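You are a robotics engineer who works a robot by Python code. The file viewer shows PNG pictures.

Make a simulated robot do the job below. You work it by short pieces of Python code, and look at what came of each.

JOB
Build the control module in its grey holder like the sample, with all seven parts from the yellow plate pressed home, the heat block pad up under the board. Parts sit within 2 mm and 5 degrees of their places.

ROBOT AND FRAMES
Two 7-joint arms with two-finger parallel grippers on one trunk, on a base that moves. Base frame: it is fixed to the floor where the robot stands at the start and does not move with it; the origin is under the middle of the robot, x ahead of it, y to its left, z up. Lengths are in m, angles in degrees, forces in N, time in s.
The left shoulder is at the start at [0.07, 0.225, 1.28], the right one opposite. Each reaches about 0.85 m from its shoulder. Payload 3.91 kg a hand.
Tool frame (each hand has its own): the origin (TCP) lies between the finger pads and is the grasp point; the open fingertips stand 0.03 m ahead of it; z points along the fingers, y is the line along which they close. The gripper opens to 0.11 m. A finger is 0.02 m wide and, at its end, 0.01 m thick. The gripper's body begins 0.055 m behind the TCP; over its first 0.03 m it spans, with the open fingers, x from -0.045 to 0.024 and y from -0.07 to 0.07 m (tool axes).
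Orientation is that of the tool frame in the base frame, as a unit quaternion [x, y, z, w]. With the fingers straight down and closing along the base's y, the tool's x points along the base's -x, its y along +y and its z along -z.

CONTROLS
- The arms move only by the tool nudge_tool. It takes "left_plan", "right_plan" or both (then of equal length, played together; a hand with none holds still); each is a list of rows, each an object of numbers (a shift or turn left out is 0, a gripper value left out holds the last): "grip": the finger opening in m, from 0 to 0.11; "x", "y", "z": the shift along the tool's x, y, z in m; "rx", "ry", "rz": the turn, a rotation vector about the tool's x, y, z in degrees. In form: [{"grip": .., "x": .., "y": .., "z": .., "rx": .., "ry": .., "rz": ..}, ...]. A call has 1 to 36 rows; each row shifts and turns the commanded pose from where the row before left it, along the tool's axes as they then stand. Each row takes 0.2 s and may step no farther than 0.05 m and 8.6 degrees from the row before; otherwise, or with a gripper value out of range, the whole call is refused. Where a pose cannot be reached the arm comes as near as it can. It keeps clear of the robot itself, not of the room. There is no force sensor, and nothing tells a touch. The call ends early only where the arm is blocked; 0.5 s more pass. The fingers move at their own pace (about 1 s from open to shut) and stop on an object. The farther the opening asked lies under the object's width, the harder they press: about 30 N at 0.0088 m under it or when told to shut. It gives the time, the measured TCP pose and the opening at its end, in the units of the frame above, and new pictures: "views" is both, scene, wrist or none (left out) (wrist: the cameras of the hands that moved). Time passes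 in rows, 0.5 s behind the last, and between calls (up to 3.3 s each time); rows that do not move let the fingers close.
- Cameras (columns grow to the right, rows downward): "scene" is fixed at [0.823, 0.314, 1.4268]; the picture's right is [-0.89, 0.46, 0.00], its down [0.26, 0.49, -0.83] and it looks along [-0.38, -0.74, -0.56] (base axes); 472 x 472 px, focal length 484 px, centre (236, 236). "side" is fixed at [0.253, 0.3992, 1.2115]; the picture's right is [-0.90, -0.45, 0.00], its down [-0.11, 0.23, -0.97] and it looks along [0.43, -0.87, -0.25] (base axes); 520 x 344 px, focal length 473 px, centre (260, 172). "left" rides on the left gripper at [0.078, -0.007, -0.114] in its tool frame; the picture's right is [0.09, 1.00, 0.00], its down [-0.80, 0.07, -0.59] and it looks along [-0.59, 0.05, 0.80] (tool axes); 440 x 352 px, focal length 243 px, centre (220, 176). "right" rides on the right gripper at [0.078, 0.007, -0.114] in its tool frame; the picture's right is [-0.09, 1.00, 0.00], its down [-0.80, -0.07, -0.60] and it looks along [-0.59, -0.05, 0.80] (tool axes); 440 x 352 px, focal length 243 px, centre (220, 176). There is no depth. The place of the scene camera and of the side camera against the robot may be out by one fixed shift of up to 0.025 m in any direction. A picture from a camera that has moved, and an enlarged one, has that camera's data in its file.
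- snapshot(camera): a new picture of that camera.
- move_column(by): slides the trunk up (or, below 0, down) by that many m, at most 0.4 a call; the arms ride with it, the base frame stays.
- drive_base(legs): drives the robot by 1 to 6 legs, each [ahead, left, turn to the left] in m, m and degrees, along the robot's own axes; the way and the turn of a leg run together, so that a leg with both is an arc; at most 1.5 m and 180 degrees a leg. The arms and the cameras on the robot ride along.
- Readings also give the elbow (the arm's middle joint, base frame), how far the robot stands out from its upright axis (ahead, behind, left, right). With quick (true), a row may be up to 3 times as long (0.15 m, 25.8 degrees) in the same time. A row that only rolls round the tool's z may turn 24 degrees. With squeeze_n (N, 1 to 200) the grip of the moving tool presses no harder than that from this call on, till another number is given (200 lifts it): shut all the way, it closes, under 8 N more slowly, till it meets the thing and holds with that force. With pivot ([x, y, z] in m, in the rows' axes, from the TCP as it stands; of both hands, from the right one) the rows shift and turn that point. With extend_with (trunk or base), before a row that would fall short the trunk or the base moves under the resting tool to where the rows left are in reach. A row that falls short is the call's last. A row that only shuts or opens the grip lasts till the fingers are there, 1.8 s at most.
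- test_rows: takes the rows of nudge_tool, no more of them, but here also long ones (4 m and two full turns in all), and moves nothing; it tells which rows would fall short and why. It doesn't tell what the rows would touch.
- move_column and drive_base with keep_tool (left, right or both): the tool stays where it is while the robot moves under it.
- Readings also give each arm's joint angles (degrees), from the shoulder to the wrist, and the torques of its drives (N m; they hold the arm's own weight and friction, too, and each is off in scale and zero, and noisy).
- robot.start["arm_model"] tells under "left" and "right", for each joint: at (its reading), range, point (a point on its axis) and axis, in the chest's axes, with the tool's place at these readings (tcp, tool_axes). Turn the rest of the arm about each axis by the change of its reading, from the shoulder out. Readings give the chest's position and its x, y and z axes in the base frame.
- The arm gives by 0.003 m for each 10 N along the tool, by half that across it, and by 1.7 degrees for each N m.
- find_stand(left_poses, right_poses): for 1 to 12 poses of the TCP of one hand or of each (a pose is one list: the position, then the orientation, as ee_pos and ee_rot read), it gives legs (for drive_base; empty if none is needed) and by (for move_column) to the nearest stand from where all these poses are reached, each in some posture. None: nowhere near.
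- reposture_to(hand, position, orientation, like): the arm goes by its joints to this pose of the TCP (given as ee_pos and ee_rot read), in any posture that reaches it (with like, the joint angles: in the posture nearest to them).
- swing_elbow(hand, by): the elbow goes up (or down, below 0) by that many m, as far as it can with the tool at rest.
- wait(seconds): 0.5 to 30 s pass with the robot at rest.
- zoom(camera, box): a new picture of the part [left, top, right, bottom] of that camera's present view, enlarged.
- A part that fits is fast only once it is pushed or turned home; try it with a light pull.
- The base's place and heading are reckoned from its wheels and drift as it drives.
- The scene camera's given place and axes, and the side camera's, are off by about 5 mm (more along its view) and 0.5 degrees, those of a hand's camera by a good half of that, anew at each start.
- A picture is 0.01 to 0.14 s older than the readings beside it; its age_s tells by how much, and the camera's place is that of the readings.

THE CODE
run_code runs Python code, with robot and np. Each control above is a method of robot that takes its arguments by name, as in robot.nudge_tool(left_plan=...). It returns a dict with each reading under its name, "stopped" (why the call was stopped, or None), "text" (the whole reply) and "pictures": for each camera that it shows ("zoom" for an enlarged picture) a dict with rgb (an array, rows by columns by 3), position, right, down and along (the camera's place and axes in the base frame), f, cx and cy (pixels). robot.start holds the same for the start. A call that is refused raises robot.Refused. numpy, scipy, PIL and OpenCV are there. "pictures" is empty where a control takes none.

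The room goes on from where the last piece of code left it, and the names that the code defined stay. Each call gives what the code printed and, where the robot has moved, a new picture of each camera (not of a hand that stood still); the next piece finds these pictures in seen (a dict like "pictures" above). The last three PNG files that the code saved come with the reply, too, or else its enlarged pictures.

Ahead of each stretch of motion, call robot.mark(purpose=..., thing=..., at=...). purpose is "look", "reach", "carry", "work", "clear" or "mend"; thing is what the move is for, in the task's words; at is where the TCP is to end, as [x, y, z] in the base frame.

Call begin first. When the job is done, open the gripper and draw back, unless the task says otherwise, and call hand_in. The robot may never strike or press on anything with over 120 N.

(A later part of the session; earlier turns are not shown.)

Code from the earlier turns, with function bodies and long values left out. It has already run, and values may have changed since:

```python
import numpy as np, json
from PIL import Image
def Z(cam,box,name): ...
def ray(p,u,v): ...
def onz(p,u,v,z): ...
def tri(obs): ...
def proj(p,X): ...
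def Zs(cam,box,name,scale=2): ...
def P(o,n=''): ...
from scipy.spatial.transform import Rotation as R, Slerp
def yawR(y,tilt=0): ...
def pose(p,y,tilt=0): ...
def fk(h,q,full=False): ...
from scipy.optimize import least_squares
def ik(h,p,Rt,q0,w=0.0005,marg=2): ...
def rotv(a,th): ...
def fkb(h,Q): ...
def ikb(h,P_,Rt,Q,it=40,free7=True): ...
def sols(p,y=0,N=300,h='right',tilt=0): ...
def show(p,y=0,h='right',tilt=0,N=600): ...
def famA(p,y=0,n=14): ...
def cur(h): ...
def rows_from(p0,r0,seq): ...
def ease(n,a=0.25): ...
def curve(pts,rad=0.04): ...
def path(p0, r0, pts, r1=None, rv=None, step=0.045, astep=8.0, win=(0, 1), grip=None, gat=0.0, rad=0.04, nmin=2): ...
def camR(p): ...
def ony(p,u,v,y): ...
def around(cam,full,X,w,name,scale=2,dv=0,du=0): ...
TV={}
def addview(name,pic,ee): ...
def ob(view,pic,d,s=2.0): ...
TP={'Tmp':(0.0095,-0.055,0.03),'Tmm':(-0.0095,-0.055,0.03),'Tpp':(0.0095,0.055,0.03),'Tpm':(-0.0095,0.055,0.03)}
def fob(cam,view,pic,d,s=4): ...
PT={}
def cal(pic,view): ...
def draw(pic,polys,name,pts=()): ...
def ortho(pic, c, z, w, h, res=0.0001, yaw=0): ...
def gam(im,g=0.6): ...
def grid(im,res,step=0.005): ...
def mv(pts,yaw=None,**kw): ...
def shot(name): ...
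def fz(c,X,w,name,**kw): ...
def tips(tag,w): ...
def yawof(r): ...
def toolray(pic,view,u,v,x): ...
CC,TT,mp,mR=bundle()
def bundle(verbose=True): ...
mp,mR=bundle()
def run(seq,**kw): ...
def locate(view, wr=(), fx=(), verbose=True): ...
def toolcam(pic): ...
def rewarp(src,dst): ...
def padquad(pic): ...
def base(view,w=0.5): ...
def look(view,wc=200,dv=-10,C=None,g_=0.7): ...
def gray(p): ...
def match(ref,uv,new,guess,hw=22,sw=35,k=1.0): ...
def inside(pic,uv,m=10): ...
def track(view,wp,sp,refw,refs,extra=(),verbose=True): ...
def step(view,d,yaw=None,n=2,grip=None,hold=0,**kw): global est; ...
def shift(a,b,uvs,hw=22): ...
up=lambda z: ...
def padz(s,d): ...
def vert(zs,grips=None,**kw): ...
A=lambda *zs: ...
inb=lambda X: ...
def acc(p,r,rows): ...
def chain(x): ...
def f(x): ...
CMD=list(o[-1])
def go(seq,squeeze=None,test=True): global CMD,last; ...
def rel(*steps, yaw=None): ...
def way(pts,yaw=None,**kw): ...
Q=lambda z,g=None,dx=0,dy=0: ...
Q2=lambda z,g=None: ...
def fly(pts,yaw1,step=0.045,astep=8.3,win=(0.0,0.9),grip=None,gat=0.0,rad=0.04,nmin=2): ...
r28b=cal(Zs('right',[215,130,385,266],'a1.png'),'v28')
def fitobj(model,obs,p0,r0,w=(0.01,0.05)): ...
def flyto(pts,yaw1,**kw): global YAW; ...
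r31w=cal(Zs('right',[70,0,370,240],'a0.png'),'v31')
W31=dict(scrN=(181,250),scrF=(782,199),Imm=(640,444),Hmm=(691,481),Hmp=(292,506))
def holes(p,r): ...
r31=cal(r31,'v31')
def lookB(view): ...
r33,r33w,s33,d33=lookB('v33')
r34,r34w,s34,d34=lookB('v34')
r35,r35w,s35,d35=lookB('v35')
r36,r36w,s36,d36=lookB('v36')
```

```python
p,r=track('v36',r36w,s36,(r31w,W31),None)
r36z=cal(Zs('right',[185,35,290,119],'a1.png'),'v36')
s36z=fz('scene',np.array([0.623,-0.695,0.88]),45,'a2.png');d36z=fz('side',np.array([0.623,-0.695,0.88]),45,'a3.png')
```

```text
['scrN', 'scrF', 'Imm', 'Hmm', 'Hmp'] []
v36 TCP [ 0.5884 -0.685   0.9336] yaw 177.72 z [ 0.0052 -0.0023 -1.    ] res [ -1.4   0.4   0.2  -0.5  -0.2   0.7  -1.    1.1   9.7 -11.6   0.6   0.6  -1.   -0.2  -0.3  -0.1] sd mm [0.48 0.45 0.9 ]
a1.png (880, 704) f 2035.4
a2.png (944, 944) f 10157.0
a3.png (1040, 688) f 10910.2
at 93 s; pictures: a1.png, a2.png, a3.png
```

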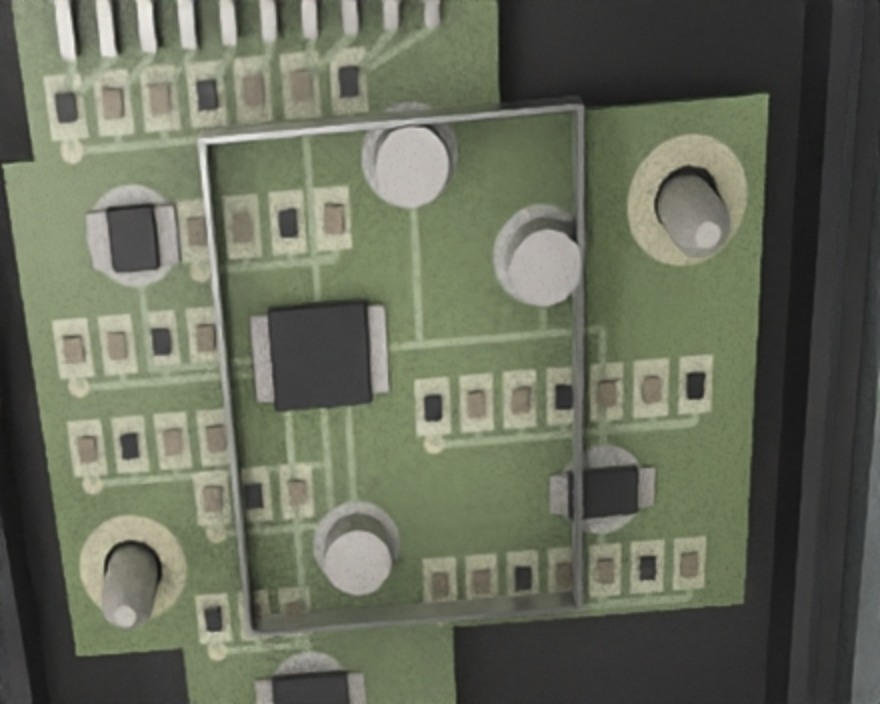

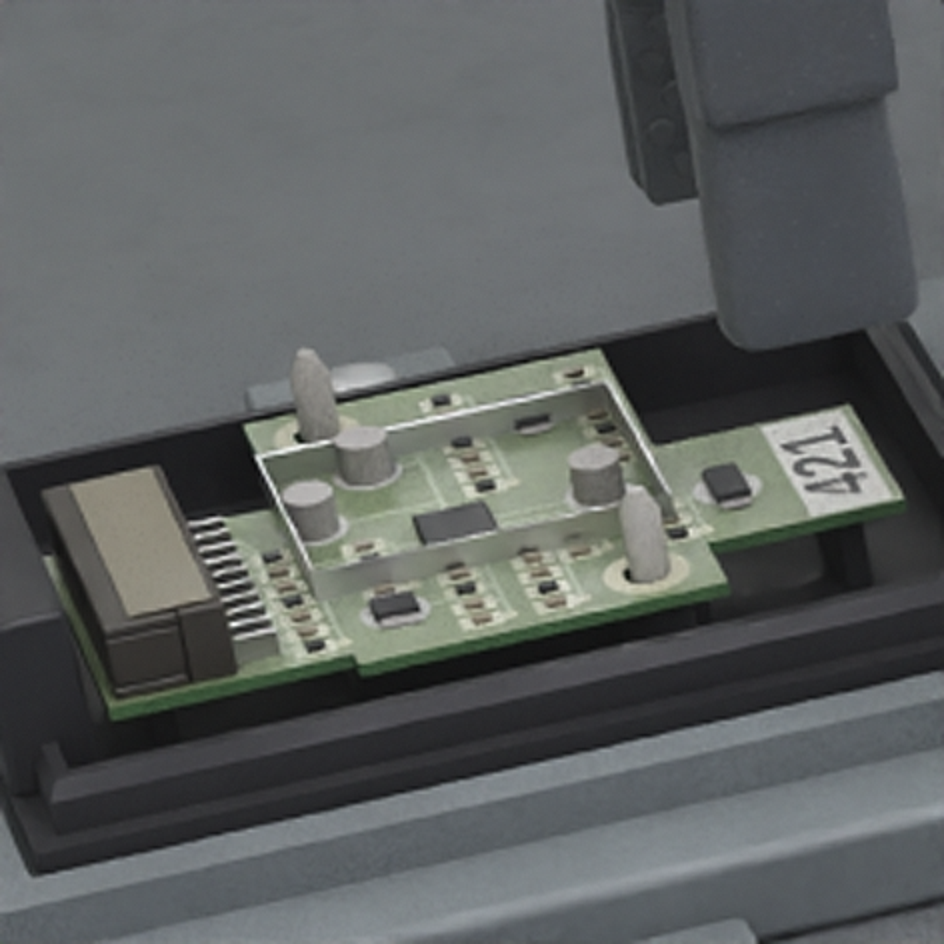

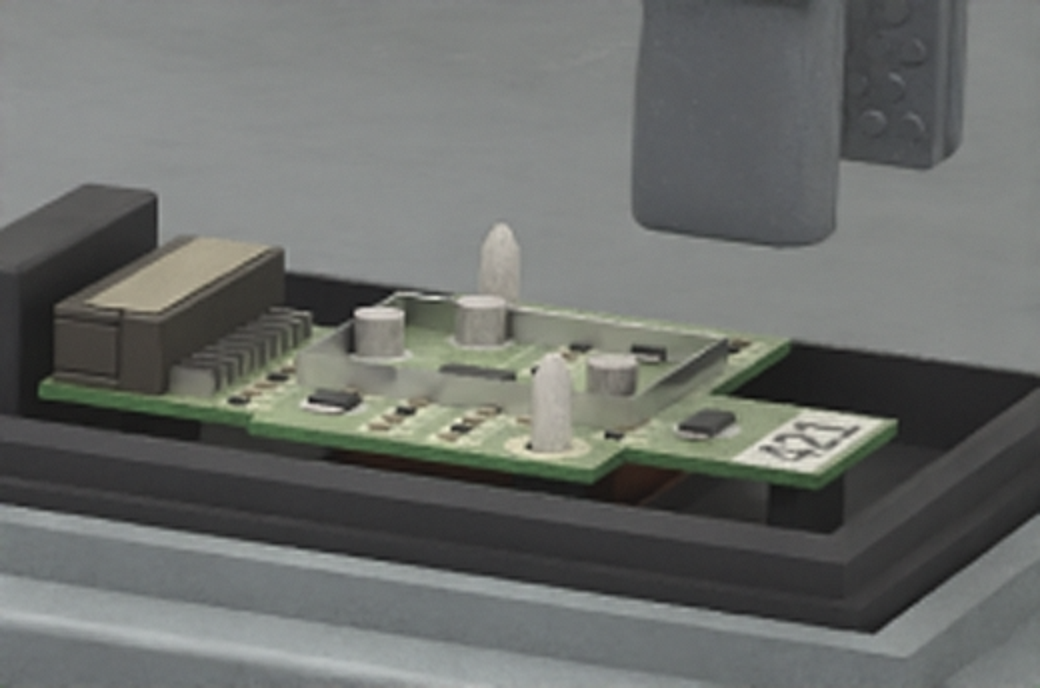

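```python
def joint(view,wr=(),fx=(),new={},verbose=True):
    # new: name -> [(pic,u,v),...], the first pic being the hand camera's (marked by pic is not fixed)
    p0,r0=TV[view];names=list(new)
    isw=lambda pic: not any(np.allclose(pic['position'],CC[c][0],atol=0.02) for c in ('scene','side'))
    X0=[tri([(cal(pic,view) if isw(pic) else pic,u,v) for pic,u,v in new[n]])[0] for n in names]
    def f(x):
        p=p0+x[:3];r=R.from_rotvec(x[3:6])*r0;Cp=p+r.apply(mp);CR=(r*mR).as_matrix();res=[]
        def w_(pic,X,u,v,e):
            c=(X-Cp)@CR;sg=np.hypot(2,e/c[2]*pic['f']);return [(pic['cx']+pic['f']*c[0]/c[2]-u)/sg,(pic['cy']+pic['f']*c[1]/c[2]-v)/sg]
        for pic,d in wr:
            for n,(u,v) in d.items(): res+=w_(pic,PT[n],u,v,0.0004)
        for pic,d in fx:
            for n,(u,v) in d.items(): res+=list((proj(pic,p+r.apply(TP[n]))-(u,v))/(1.5 if n[0]=='U' else 3.5))
        for i,n in enumerate(names):
            X=x[6+3*i:9+3*i]
            for pic,u,v in new[n]: res+=w_(pic,X,u,v,0) if isw(pic) else list((proj(pic,X)-(u,v))/max(2,pic['f']/3300))
        return np.r_[res,x[:6]/np.r_[[0.0015]*3,[0.003]*3]]
    s=least_squares(f,np.r_[np.zeros(6),np.ravel(X0)],x_scale=0.001,loss='soft_l1',f_scale=2)
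    p=p0+s.x[:3];r=R.from_rotvec(s.x[3:6])*r0;TT[view]=(p,r);CC[view]=(p+r.apply(mp),(r*mR).as_matrix())
    out={n:s.x[6+3*i:9+3*i] for i,n in enumerate(names)}
    if verbose:
        print(view,'TCP',p,'yaw %.2f'%yawof(r),'z',r.apply([0,0,1]),'true-cmd',np.round((p-CMD[0])*1000,1),'res',np.round(s.fun,1))
        for n in names: print('  ',n,out[n])
    return p,r,out
a,b,c=r36z,s36z,d36z
p,r,o=joint('v36',[(r36w,dict(scrN=(201,236),scrF=(757,188),Imm=(628,418),Hmm=(677,455)))],[],dict(
 tF=[(a,708,234),(b,305,352),(c,501,225)],tN=[(a,125,616),(b,636,488),(c,553,355)],
 fpm=[(a,584,103),(b,256,456),(c,395,294)],fpp=[(a,199,137),(b,311,573),(c,299,354)],fmm=[(a,581,607),(b,609,383),(c,729,339)],fmp=[(a,250,637),(b,671,499),(c,629,402)],
 C1=[(a,359,563),(b,594,457),(c,612,360)],C2=[(a,544,266),(b,362,436),(c,481,302)],C3=[(a,413,166),(b,308,492),(c,379,313)],
 gA=[(a,77,656),(b,728,584),(c,593,472)],gB=[(a,744,603),(b,598,349),(c,790,341)],gC=[(a,768,94),(b,244,425)],gD=[(a,2,163),(b,361,665),(c,250,422)],
 H1=[(a,133,567),(b,646,574),(c,547,446)]))
PT.update(o);F4=np.array([o[k] for k in ('fpm','fpp','fmm','fmp')]);fc=F4.mean(0);pm_=0.5*(o['tF']+o['tN'])
e=(F4[0]-F4[2]+F4[1]-F4[3])/2;e2=(F4[1]-F4[0]+F4[3]-F4[2])/2;fyaw=np.degrees(np.arctan2(e[1],e[0]));print('frame',fc,np.linalg.norm(e),np.linalg.norm(e2),fyaw,np.degrees(np.arctan2(-e2[0],e2[1])))
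Rf=R.from_euler('z',-2.3,degrees=True);print('posts from frame centre',Rf.inv().apply(o['tF']-fc)*1000,Rf.inv().apply(o['tN']-fc)*1000)
a=cal(r28b,'v28');LC=np.array([onz(a,*uv,0.8692) for uv in [(623,138),(834,162),(708,373),(516,354)]]);print(LC,LC.mean(0),np.linalg.norm(np.diff(np.vstack([LC,LC[:1]]),axis=0),axis=1))
```

```text
v36 TCP [ 0.589  -0.6847  0.9349] yaw 177.71 z [ 0.004 -0.002 -1.   ] true-cmd [ 0.9  2.  -0.6] res [-0.3  1.   1.1  0.5  0.   0.8 -0.5  0.4  0.  -0.   0.2 -0.1 -0.2  0.  -0.1 -0.1 -0.1  0.1  0.3 -0.1 -0.2 -0.3 -0.   0.2  1.4 -0.4  0.2  0.1  0.3  0.1 -0.7
 -0.1  0.1  0.3 -0.  -0.1 -0.6  0.3 -0.3 -0.7  0.5 -1.1  0.7  0.3 -0.1 -0.  -0.2 -0.2  0.3  0.2  0.1  0.4 -0.5  0.6 -0.2 -0.2 -0.   0.  -0.2  0.2  0.2 -0.1
  0.  -0.2  0.5 -0.2 -0.2 -0.  -0.  -0.4  0.7  0.   0.1 -0.4 -0.  -0.   0.  -0.   0.1  0.3 -0.3  0.2 -0.5 -0.1 -0.1 -0.1  0.  -0.4  0.1  0.3  1.   0.8 -0.2
 -0.1  0.1 -0.2]
   tF [ 0.6341 -0.7187  0.8865]
   tN [ 0.6108 -0.6709  0.8865]
   fpm [ 0.6429 -0.7107  0.8796]
   fpp [ 0.6441 -0.682   0.8796]
   fmm [ 0.604  -0.7089  0.8794]
   fmp [ 0.6052 -0.6803  0.8794]
   C1 [ 0.6108 -0.6904  0.8809]
   C2 [ 0.6321 -0.7071  0.8808]
   C3 [ 0.6404 -0.6977  0.8808]
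   gA [ 0.604  -0.6647  0.876 ]
   gB [ 0.6015 -0.7234  0.8761]
   gC [ 0.6411 -0.725   0.8762]
   gD [ 0.6437 -0.6664  0.876 ]
   H1 [ 0.6113 -0.671   0.8761]
frame [ 0.6241 -0.6955  0.8795] 0.03893008248863966 0.028690342039245937 -2.5118499753157897 -2.404663571209919
posts from frame centre [ 10.9621 -22.8215   6.988 ] [-14.1951  24.0489   6.994 ]
[[ 0.6327 -0.1997  0.8692]
 [ 0.6636 -0.2062  0.8692]
 [ 0.6557 -0.2465  0.8692]
 [ 0.624  -0.2399  0.8692]] [ 0.644  -0.2231  0.8692] [0.0316 0.0411 0.0324 0.0411]
at 93 s; pictures: none, as the robot has not moved
```

```python
gl=np.array([0.6437,-0.2249,0.8934])
tg=gl-np.array([0.0015,-0.0008,-0.0008])
robot.mark(purpose='reach',thing='the shield lid',at=gl.tolist())
p0=CMD[0]
flyto([(p0[0]+0.002,p0[1]+0.015,0.965),(tg[0],tg[1],0.965),tg+[0,0,0.006]],258.0,win=(0.03,0.8),grip=0.044,tail=[(0,0,-6)])
w=shot('v37');print(TT['v37'][0])
r37=cal(Zs('right',[150,80,300,200],'a1.png'),'v37')
s37=fz('scene',gl+[0,0,0.01],100,'a2.png');d37=fz('side',gl+[0,0,-0.01],90,'a3.png')
```

```text
rows 16 t 96.9 stopped None cmd [ 0.6422 -0.2241  0.8942] read-cmd mm [2.1 1.4 0. ] rot [-0.03 -0.32 -0.18] grip 0.0437
  q [83.8, 32.0, -116.8, 96.1, -60.2, -8.7, -104.7] tq [15.57, -0.12, 7.5, 0.4, 0.07, -0.08, -0.15]
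[ 0.6434 -0.2235  0.8935]
a1.png (880, 704) f 1424.8
a2.png (944, 944) f 4570.6
a3.png (1040, 688) f 5455.2
at 97 s; pictures: scene, right, side, a1.png, a2.png, a3.png
```

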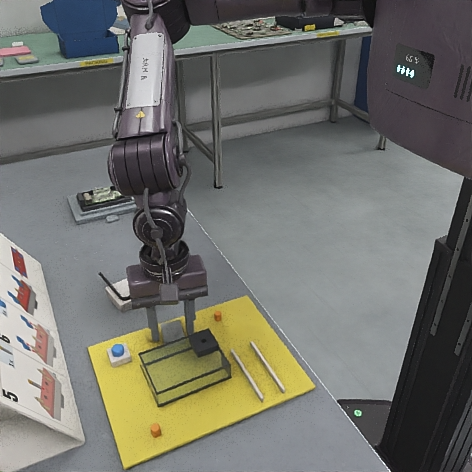

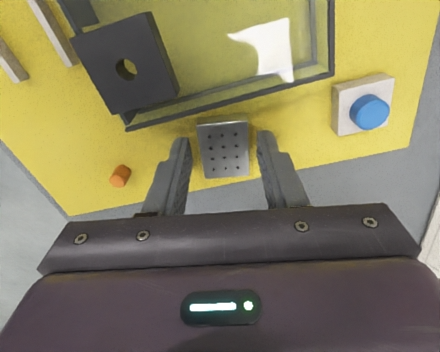

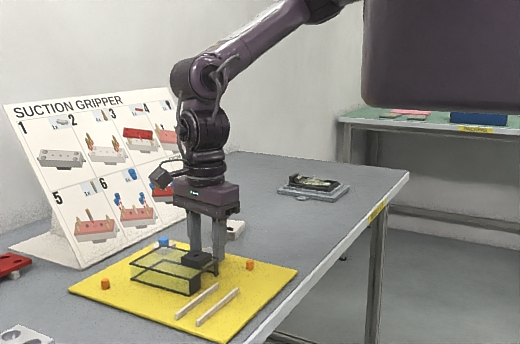

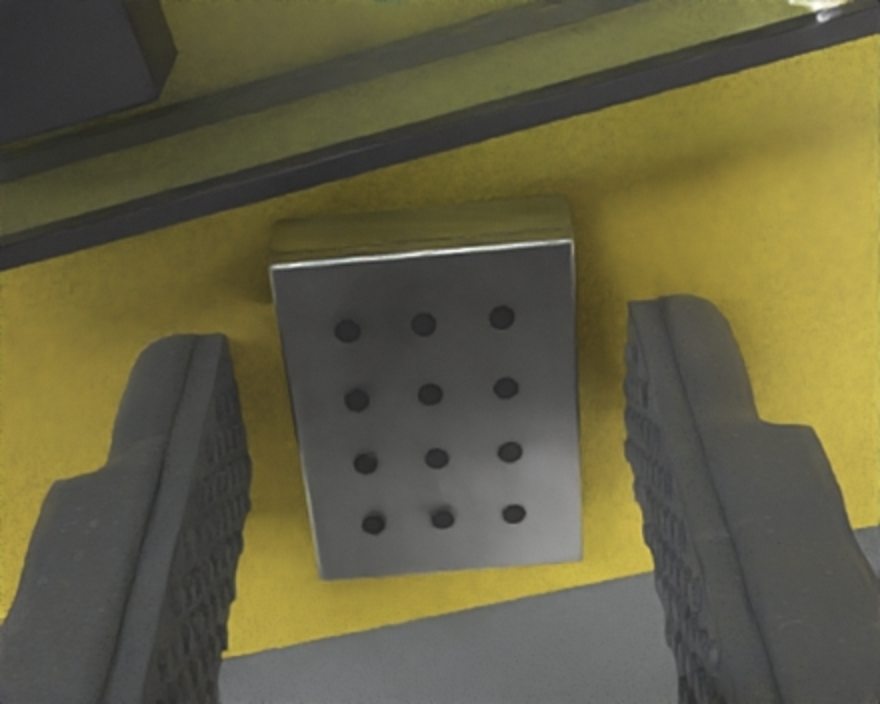

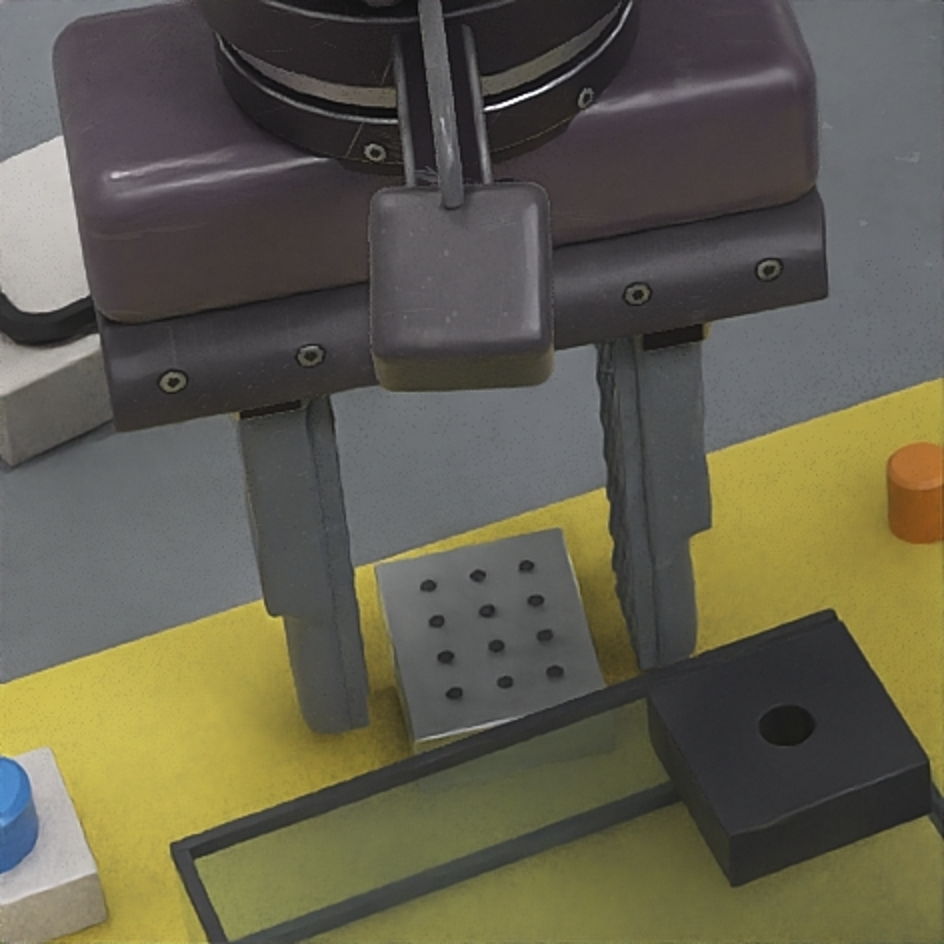

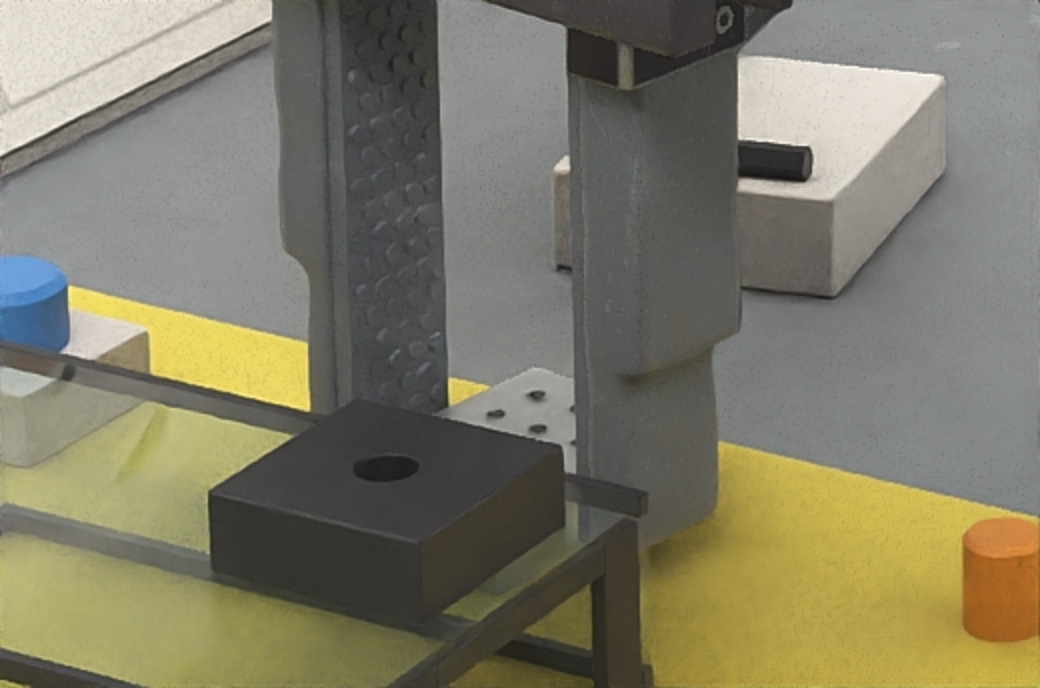

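```python
tips('37',0.0437)
W37=dict(l41=(502,317),l43=(347,330),l31=(506,387),l33=(357,400),l21=(510,452),l23=(366,463),l11=(514,513),l13=(374,523))
U37=dict(UVd=(173,381),UVc=(311,355),UVb=(637,294),UVa=(769,269))
a,b=r37,s37
p,r,o=joint('v37',[(a,W37)],[(b,dict(U37,Tpp37=(369,722),Tmp37=(642,669)))],dict(La=[(a,581,560),(b,375,566),(d37,537,368)],Lb=[(a,321,578),(b,561,528)],Lc=[(a,573,240),(b,412,741)]))
a=cal(r37,'v37');LC=np.array([onz(a,*uv,0.8691) for uv in [(270,266),(574,240),(581,560),(321,578)]])
Lt=r.inv().apply(LC-p);print(Lt*1000,Lt.mean(0)*1000)
print('dots centre',r.inv().apply(np.mean([PT[k] for k in W37],0)-p)*1000)
print('bottom edge',r.inv().apply(onz(a,277,221,0.8578)-p)*1000,r.inv().apply(onz(a,567,196,0.8578)-p)*1000)
print('finger front corners',[r.inv().apply(onz(a,*uv,p[2]-0.03)-p)*1000 for uv in [(226,334),(628,301)]])
r37b=cal(Zs('right',[320,60,420,140],'a1.png'),'v37')
```

```text
v37 TCP [ 0.6439 -0.2224  0.8936] yaw -102.17 z [ 0.0059 -0.0016 -1.    ] true-cmd [ 1.7  1.7 -0.6] res [ 0.3 -0.2  0.1 -0.1  0.4 -0.1  0.  -0.3  0.3 -0.2 -0.1 -0.   0.4  0.3 -0.3  0.4 -0.5 -0.5 -0.7 -0.2  0.1 -0.1 -0.2  0.2  0.8  0.8 -1.5  0.5  0.3  0.   0.3
 -0.1 -0.1  0.1 -0.1  0.  -0.1  0.   0.7  0.2  1.3  0.2  0.3  0.7  0.  -1.2 -1.   0.4]
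   La [ 0.6553 -0.2475  0.8684]
   Lb [ 0.6244 -0.2401  0.8691]
   Lc [ 0.6639 -0.2071  0.8679]
[[ 19.6435 -15.7006  24.3959]
 [ 19.7427  16.0786  24.5887]
 [-21.5819  16.2026  24.6026]
 [-21.459  -15.3973  24.4108]] [-0.9137  0.2958 24.4995]
dots centre [-1.0507  0.0779 24.1979]
bottom edge [ 19.8462 -15.7903  35.6955] [19.9195 16.3564 35.8905]
finger front corners [array([  9.4658, -22.5951,  29.8604]), array([ 9.5439, 22.3814, 30.1333])]
a1.png (880, 704) f 2137.2
at 97 s; pictures: a1.png
```

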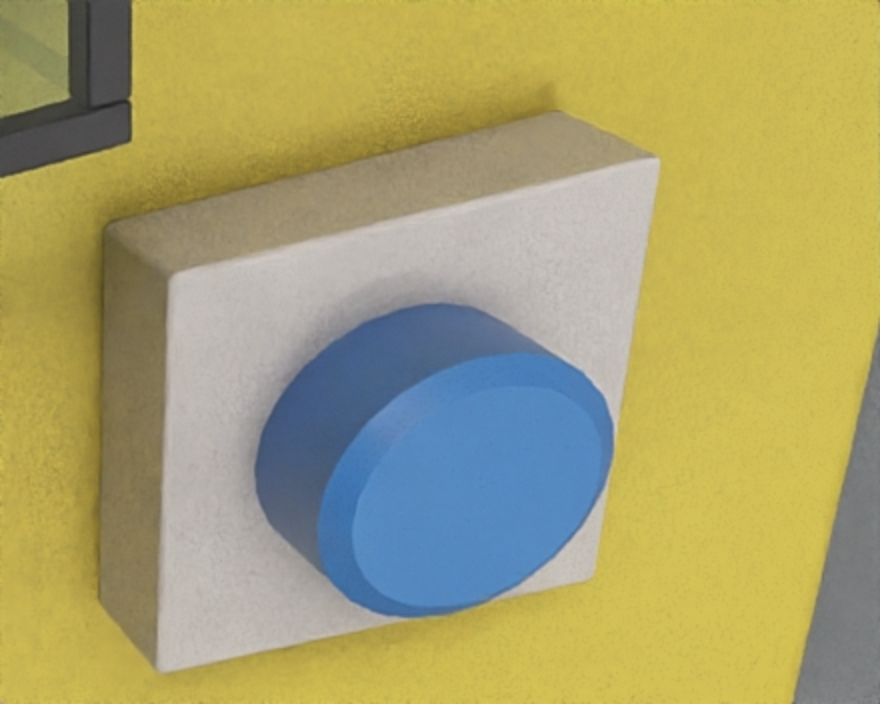

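```python
d=r.apply([-2.55,0.2,0])+[0,0,-0.3]
go(rel(tuple(d*0.6),tuple(d)))
def lidin(view,name='a1.png'):
    shot(view);a=cal(Zs('right',[150,80,300,200],name),view);b=fz('scene',gl+[0,0,0.01],100,'a2.png')
    p,r=track(view,a,b,(r37,W37),(s37,U37),verbose=False)
    print('TCP',p,'dots centre in tool',r.inv().apply(np.mean([PT[k] for k in W37],0)-p)*1000);return a,b
r38,s38=lidin('v38')
```

```text
rows 2 t 97.5 stopped None cmd [ 0.6419 -0.2266  0.8939] read-cmd mm [2.  1.4 0.4] rot [ 0.13 -0.34 -0.18] grip 0.0437
  q [83.9, 32.7, -117.0, 96.5, -60.1, -8.8, -105.1] tq [16.4, -0.61, 7.54, 0.84, -0.06, -0.06, -0.15]
a1.png (880, 704) f 1424.8
a2.png (944, 944) f 4570.6
TCP [ 0.643  -0.2264  0.8934] dots centre in tool [ 2.9708  0.11   24.0305]
at 98 s; pictures: scene, right, side, a1.png, a2.png
```

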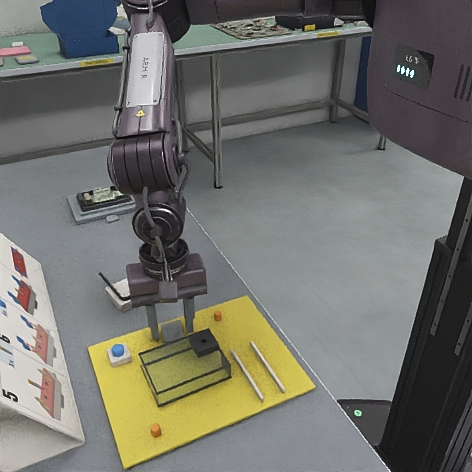

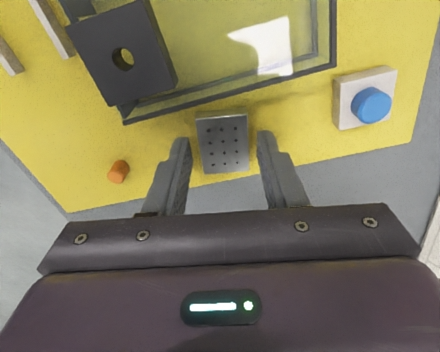

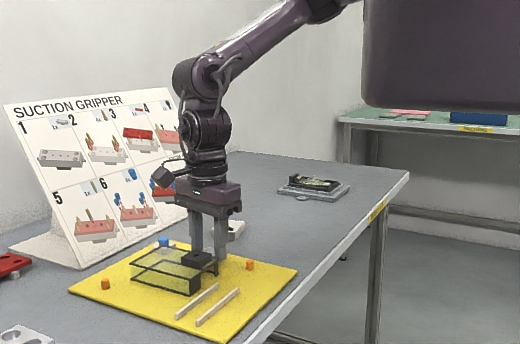

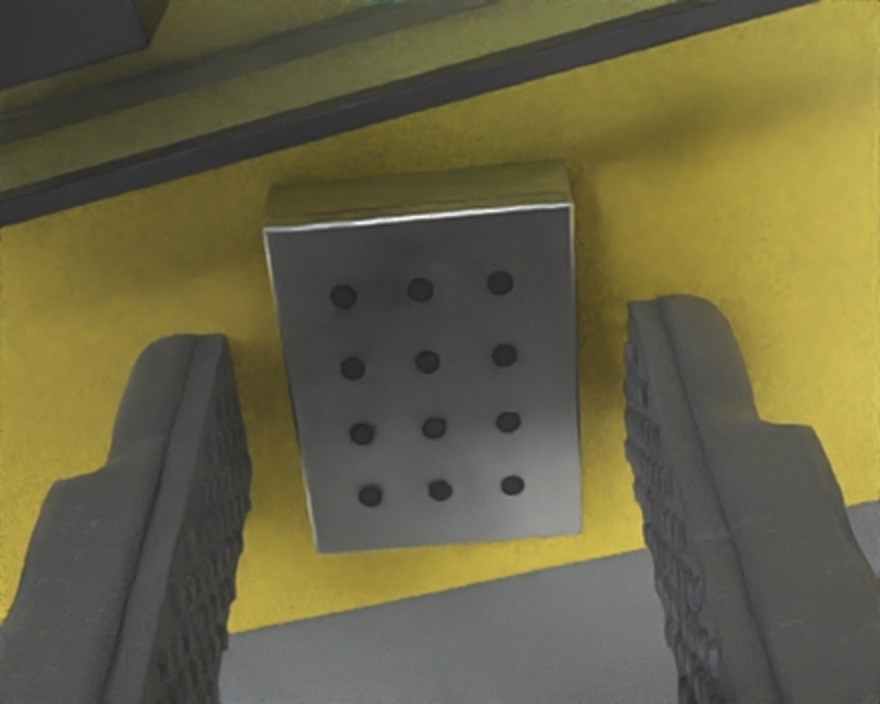

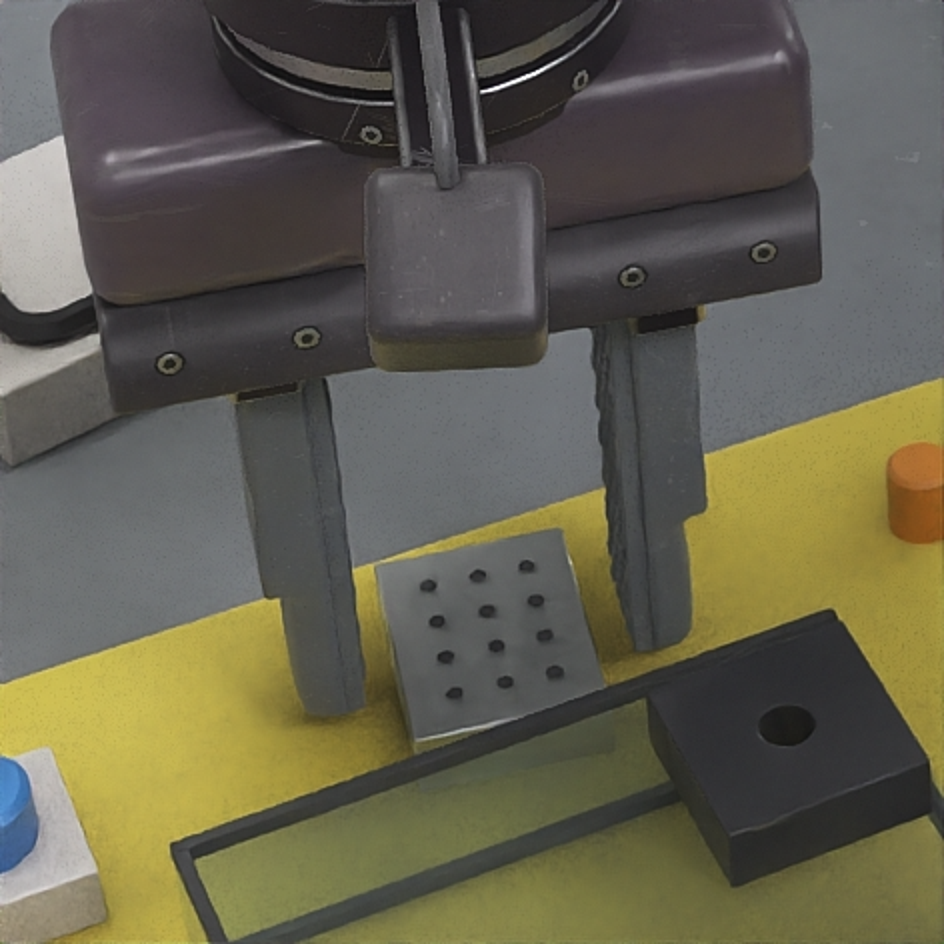

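```python
d=TT['v38'][1].apply([1.2,0,0])
go(rel(tuple(d)))
r39,s39=lidin('v39')
```

```text
rows 1 t 98.2 stopped None cmd [ 0.6421 -0.2255  0.8939] read-cmd mm [-1.2  0.1 -0.1] rot [ 0.06 -0.25 -0.18] grip 0.0437
  q [83.8, 32.6, -117.0, 96.5, -60.1, -8.9, -104.9] tq [16.55, -1.32, 7.79, 1.07, -0.16, -0.14, -0.19]
a1.png (880, 704) f 1424.8
a2.png (944, 944) f 4570.6
TCP [ 0.6424 -0.2257  0.893 ] dots centre in tool [ 2.4702  0.8693 23.6015]
at 98 s; pictures: scene, side, a1.png, a2.png
```

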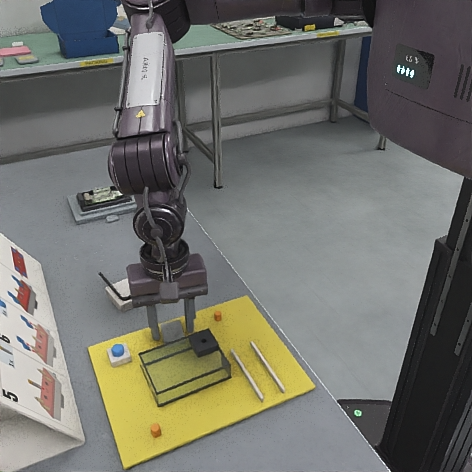

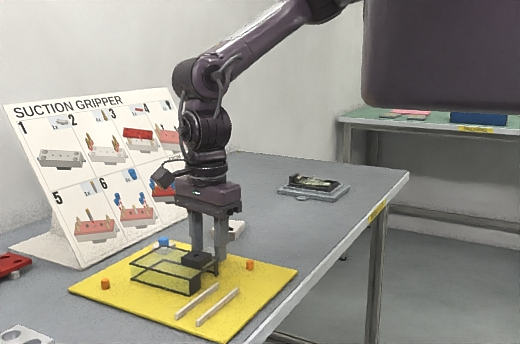

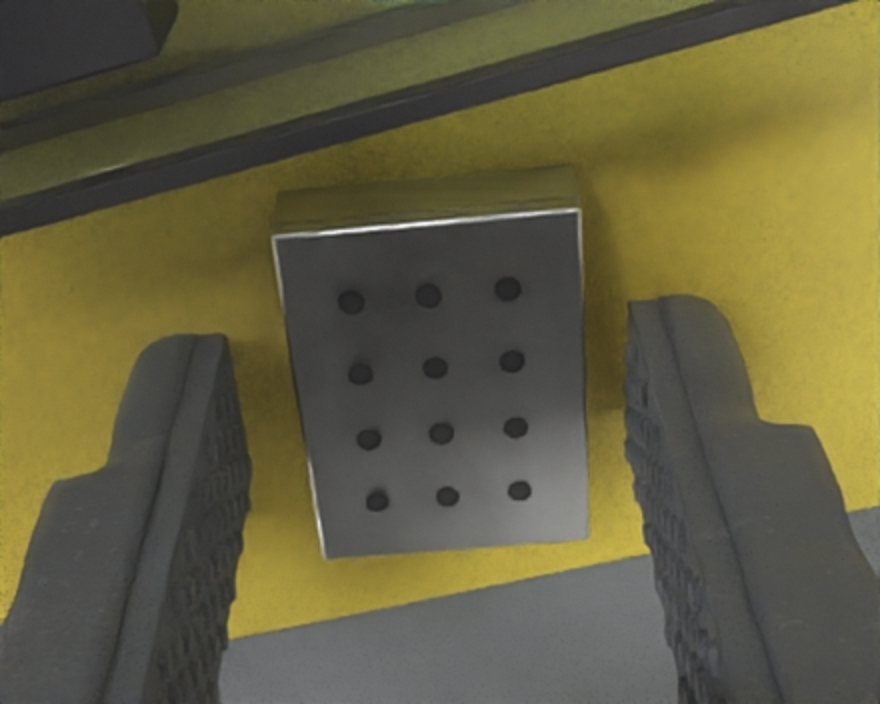

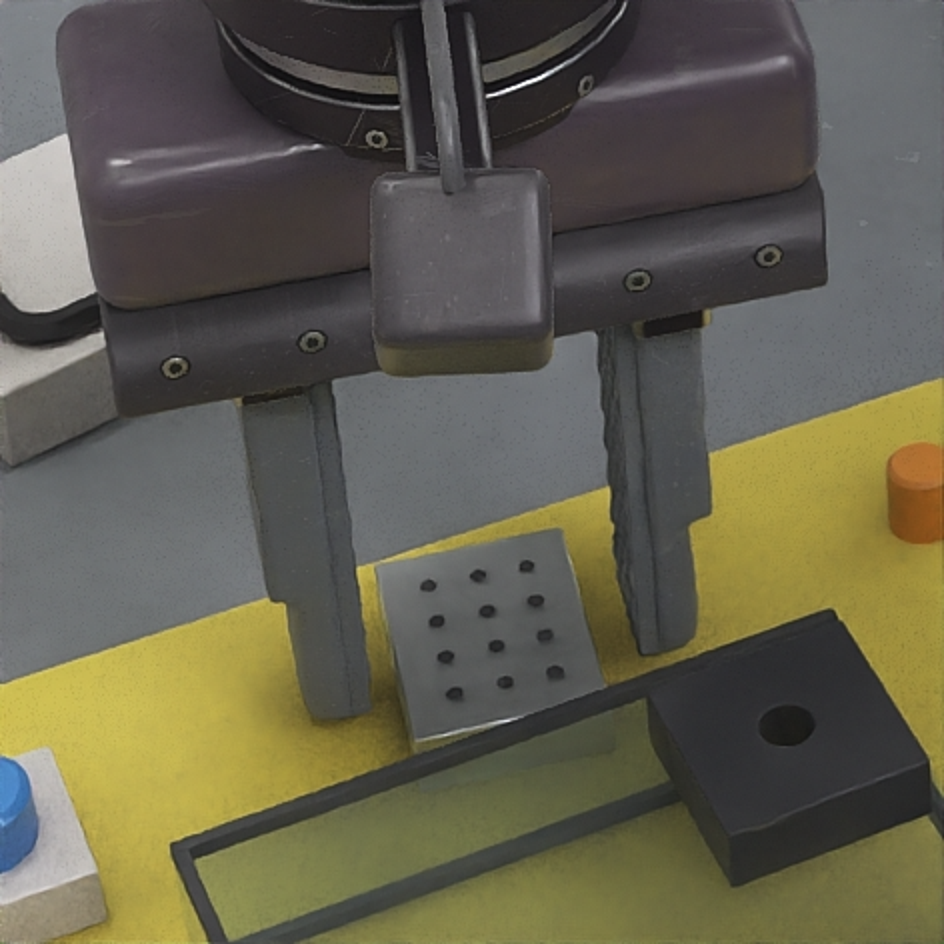

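```python
d=TT['v39'][1].apply([0.7,0.3,0])
go(rel(tuple(d)))
r40,s40=lidin('v40')
p,r=TT['v40'];xin=r.inv().apply(np.mean([PT[k] for k in W37],0)-p)[0]*1000+0.1
if abs(xin-1.6)<0.65:
    go(rel((0,0,0,0.0),(0,0,0)))
    shot('v41');r41=cal(Zs('right',[150,80,300,200],'a1.png'),'v41')
    robot.mark(purpose='carry',thing='the shield lid',at=[0.6225,-0.6955,0.911])
    go(rel((0,0,3),(0,0,10),(0,0,20),(0,0,30)))
    shot('v42');r42=cal(Zs('right',[150,80,300,200],'a1.png'),'v42')
    s42=fz('scene',gl+[0,0,0.04],100,'a2.png');d42=fz('side',gl+[0,0,0.015],90,'a3.png')
```

```text
rows 1 t 98.4 stopped None cmd [ 0.6426 -0.2248  0.8939] read-cmd mm [-1.7 -0.4 -0. ] rot [-0.03 -0.32 -0.18] grip 0.0437
  q [83.8, 32.5, -117.0, 96.5, -60.1, -8.9, -104.9] tq [16.04, -1.18, 7.31, 0.83, -0.08, 0.02, -0.18]
a1.png (880, 704) f 1424.8
a2.png (944, 944) f 4570.6
TCP [ 0.6424 -0.2254  0.8932] dots centre in tool [ 2.1876  0.8957 23.8313]
at 98 s; pictures: scene, side, a1.png, a2.png
```

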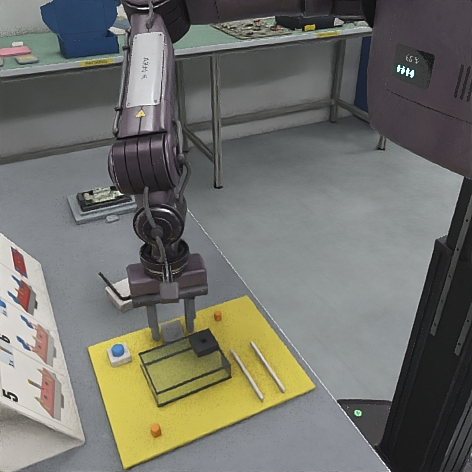

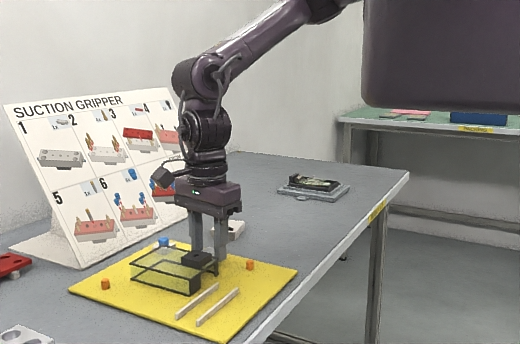

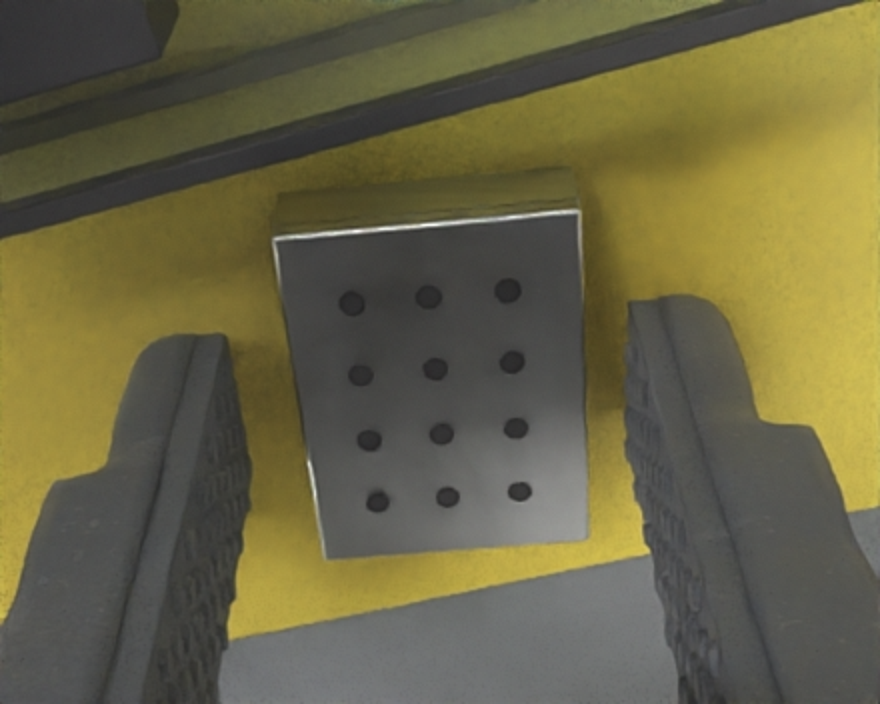

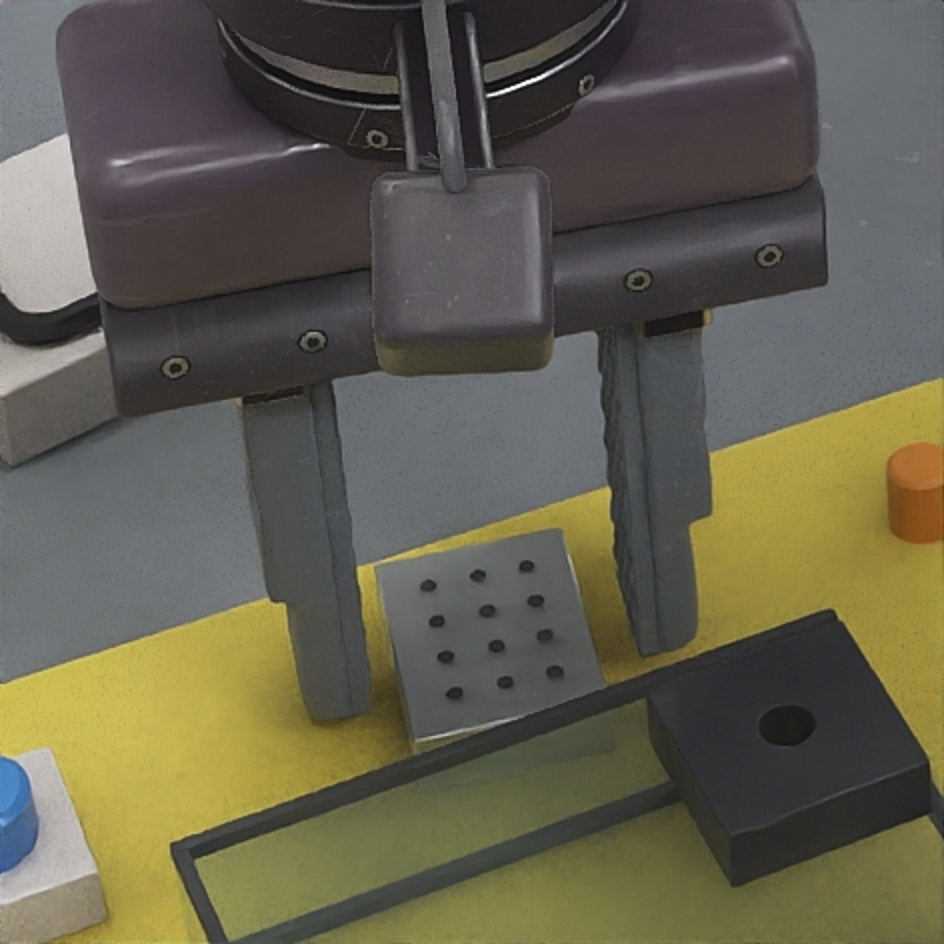

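```python
d=tuple(TT['v40'][1].apply([0.6,0,0]))
go(rel(d,d,d+(0.0,),d))
shot('v41');r41=cal(Zs('right',[150,80,300,200],'a1.png'),'v41')
robot.mark(purpose='carry',thing='the shield lid',at=[0.6225,-0.6955,0.911])
go(rel((0,0,3),(0,0,10),(0,0,20),(0,0,30)))
shot('v42');r42=cal(Zs('right',[150,80,300,200],'a1.png'),'v42')
s42=fz('scene',gl+[0,0,0.04],100,'a2.png');d42=fz('side',gl+[0,0,0.015],90,'a3.png')
print(shift(r41,r42,[(346,308),(503,296),(372,506),(514,496)],15))
```

```text
rows 4 t 99.9 stopped None cmd [ 0.6427 -0.2243  0.8939] read-cmd mm [-0.8 -0.2 -0.4] rot [-0.16  0.02  0.07] grip 0.0319
  q [83.8, 32.2, -116.8, 96.2, -60.4, -8.7, -104.8] tq [16.34, -0.63, 7.67, 1.11, -0.04, -0.14, -0.13]
a1.png (880, 704) f 1424.8
rows 4 t 101.2 stopped None cmd [ 0.6427 -0.2243  0.9239] read-cmd mm [-0.5  0.3 -1.3] rot [-0.18 -0.14  0.07] grip 0.0319
  q [86.9, 33.8, -115.2, 99.8, -63.7, -7.4, -103.0] tq [15.6, -1.44, 7.69, 0.5, 0.02, 0.01, -0.19]
a1.png (880, 704) f 1424.8
a2.png (944, 944) f 4570.6
a3.png (1040, 688) f 5460.8
[array([ 0.1, -0.2]), array([ 0. , -0.2]), array([-0.2, -0.4]), array([ 0. , -0.9])]
at 101 s; pictures: scene, right, side, a1.png, a2.png, a3.png
```

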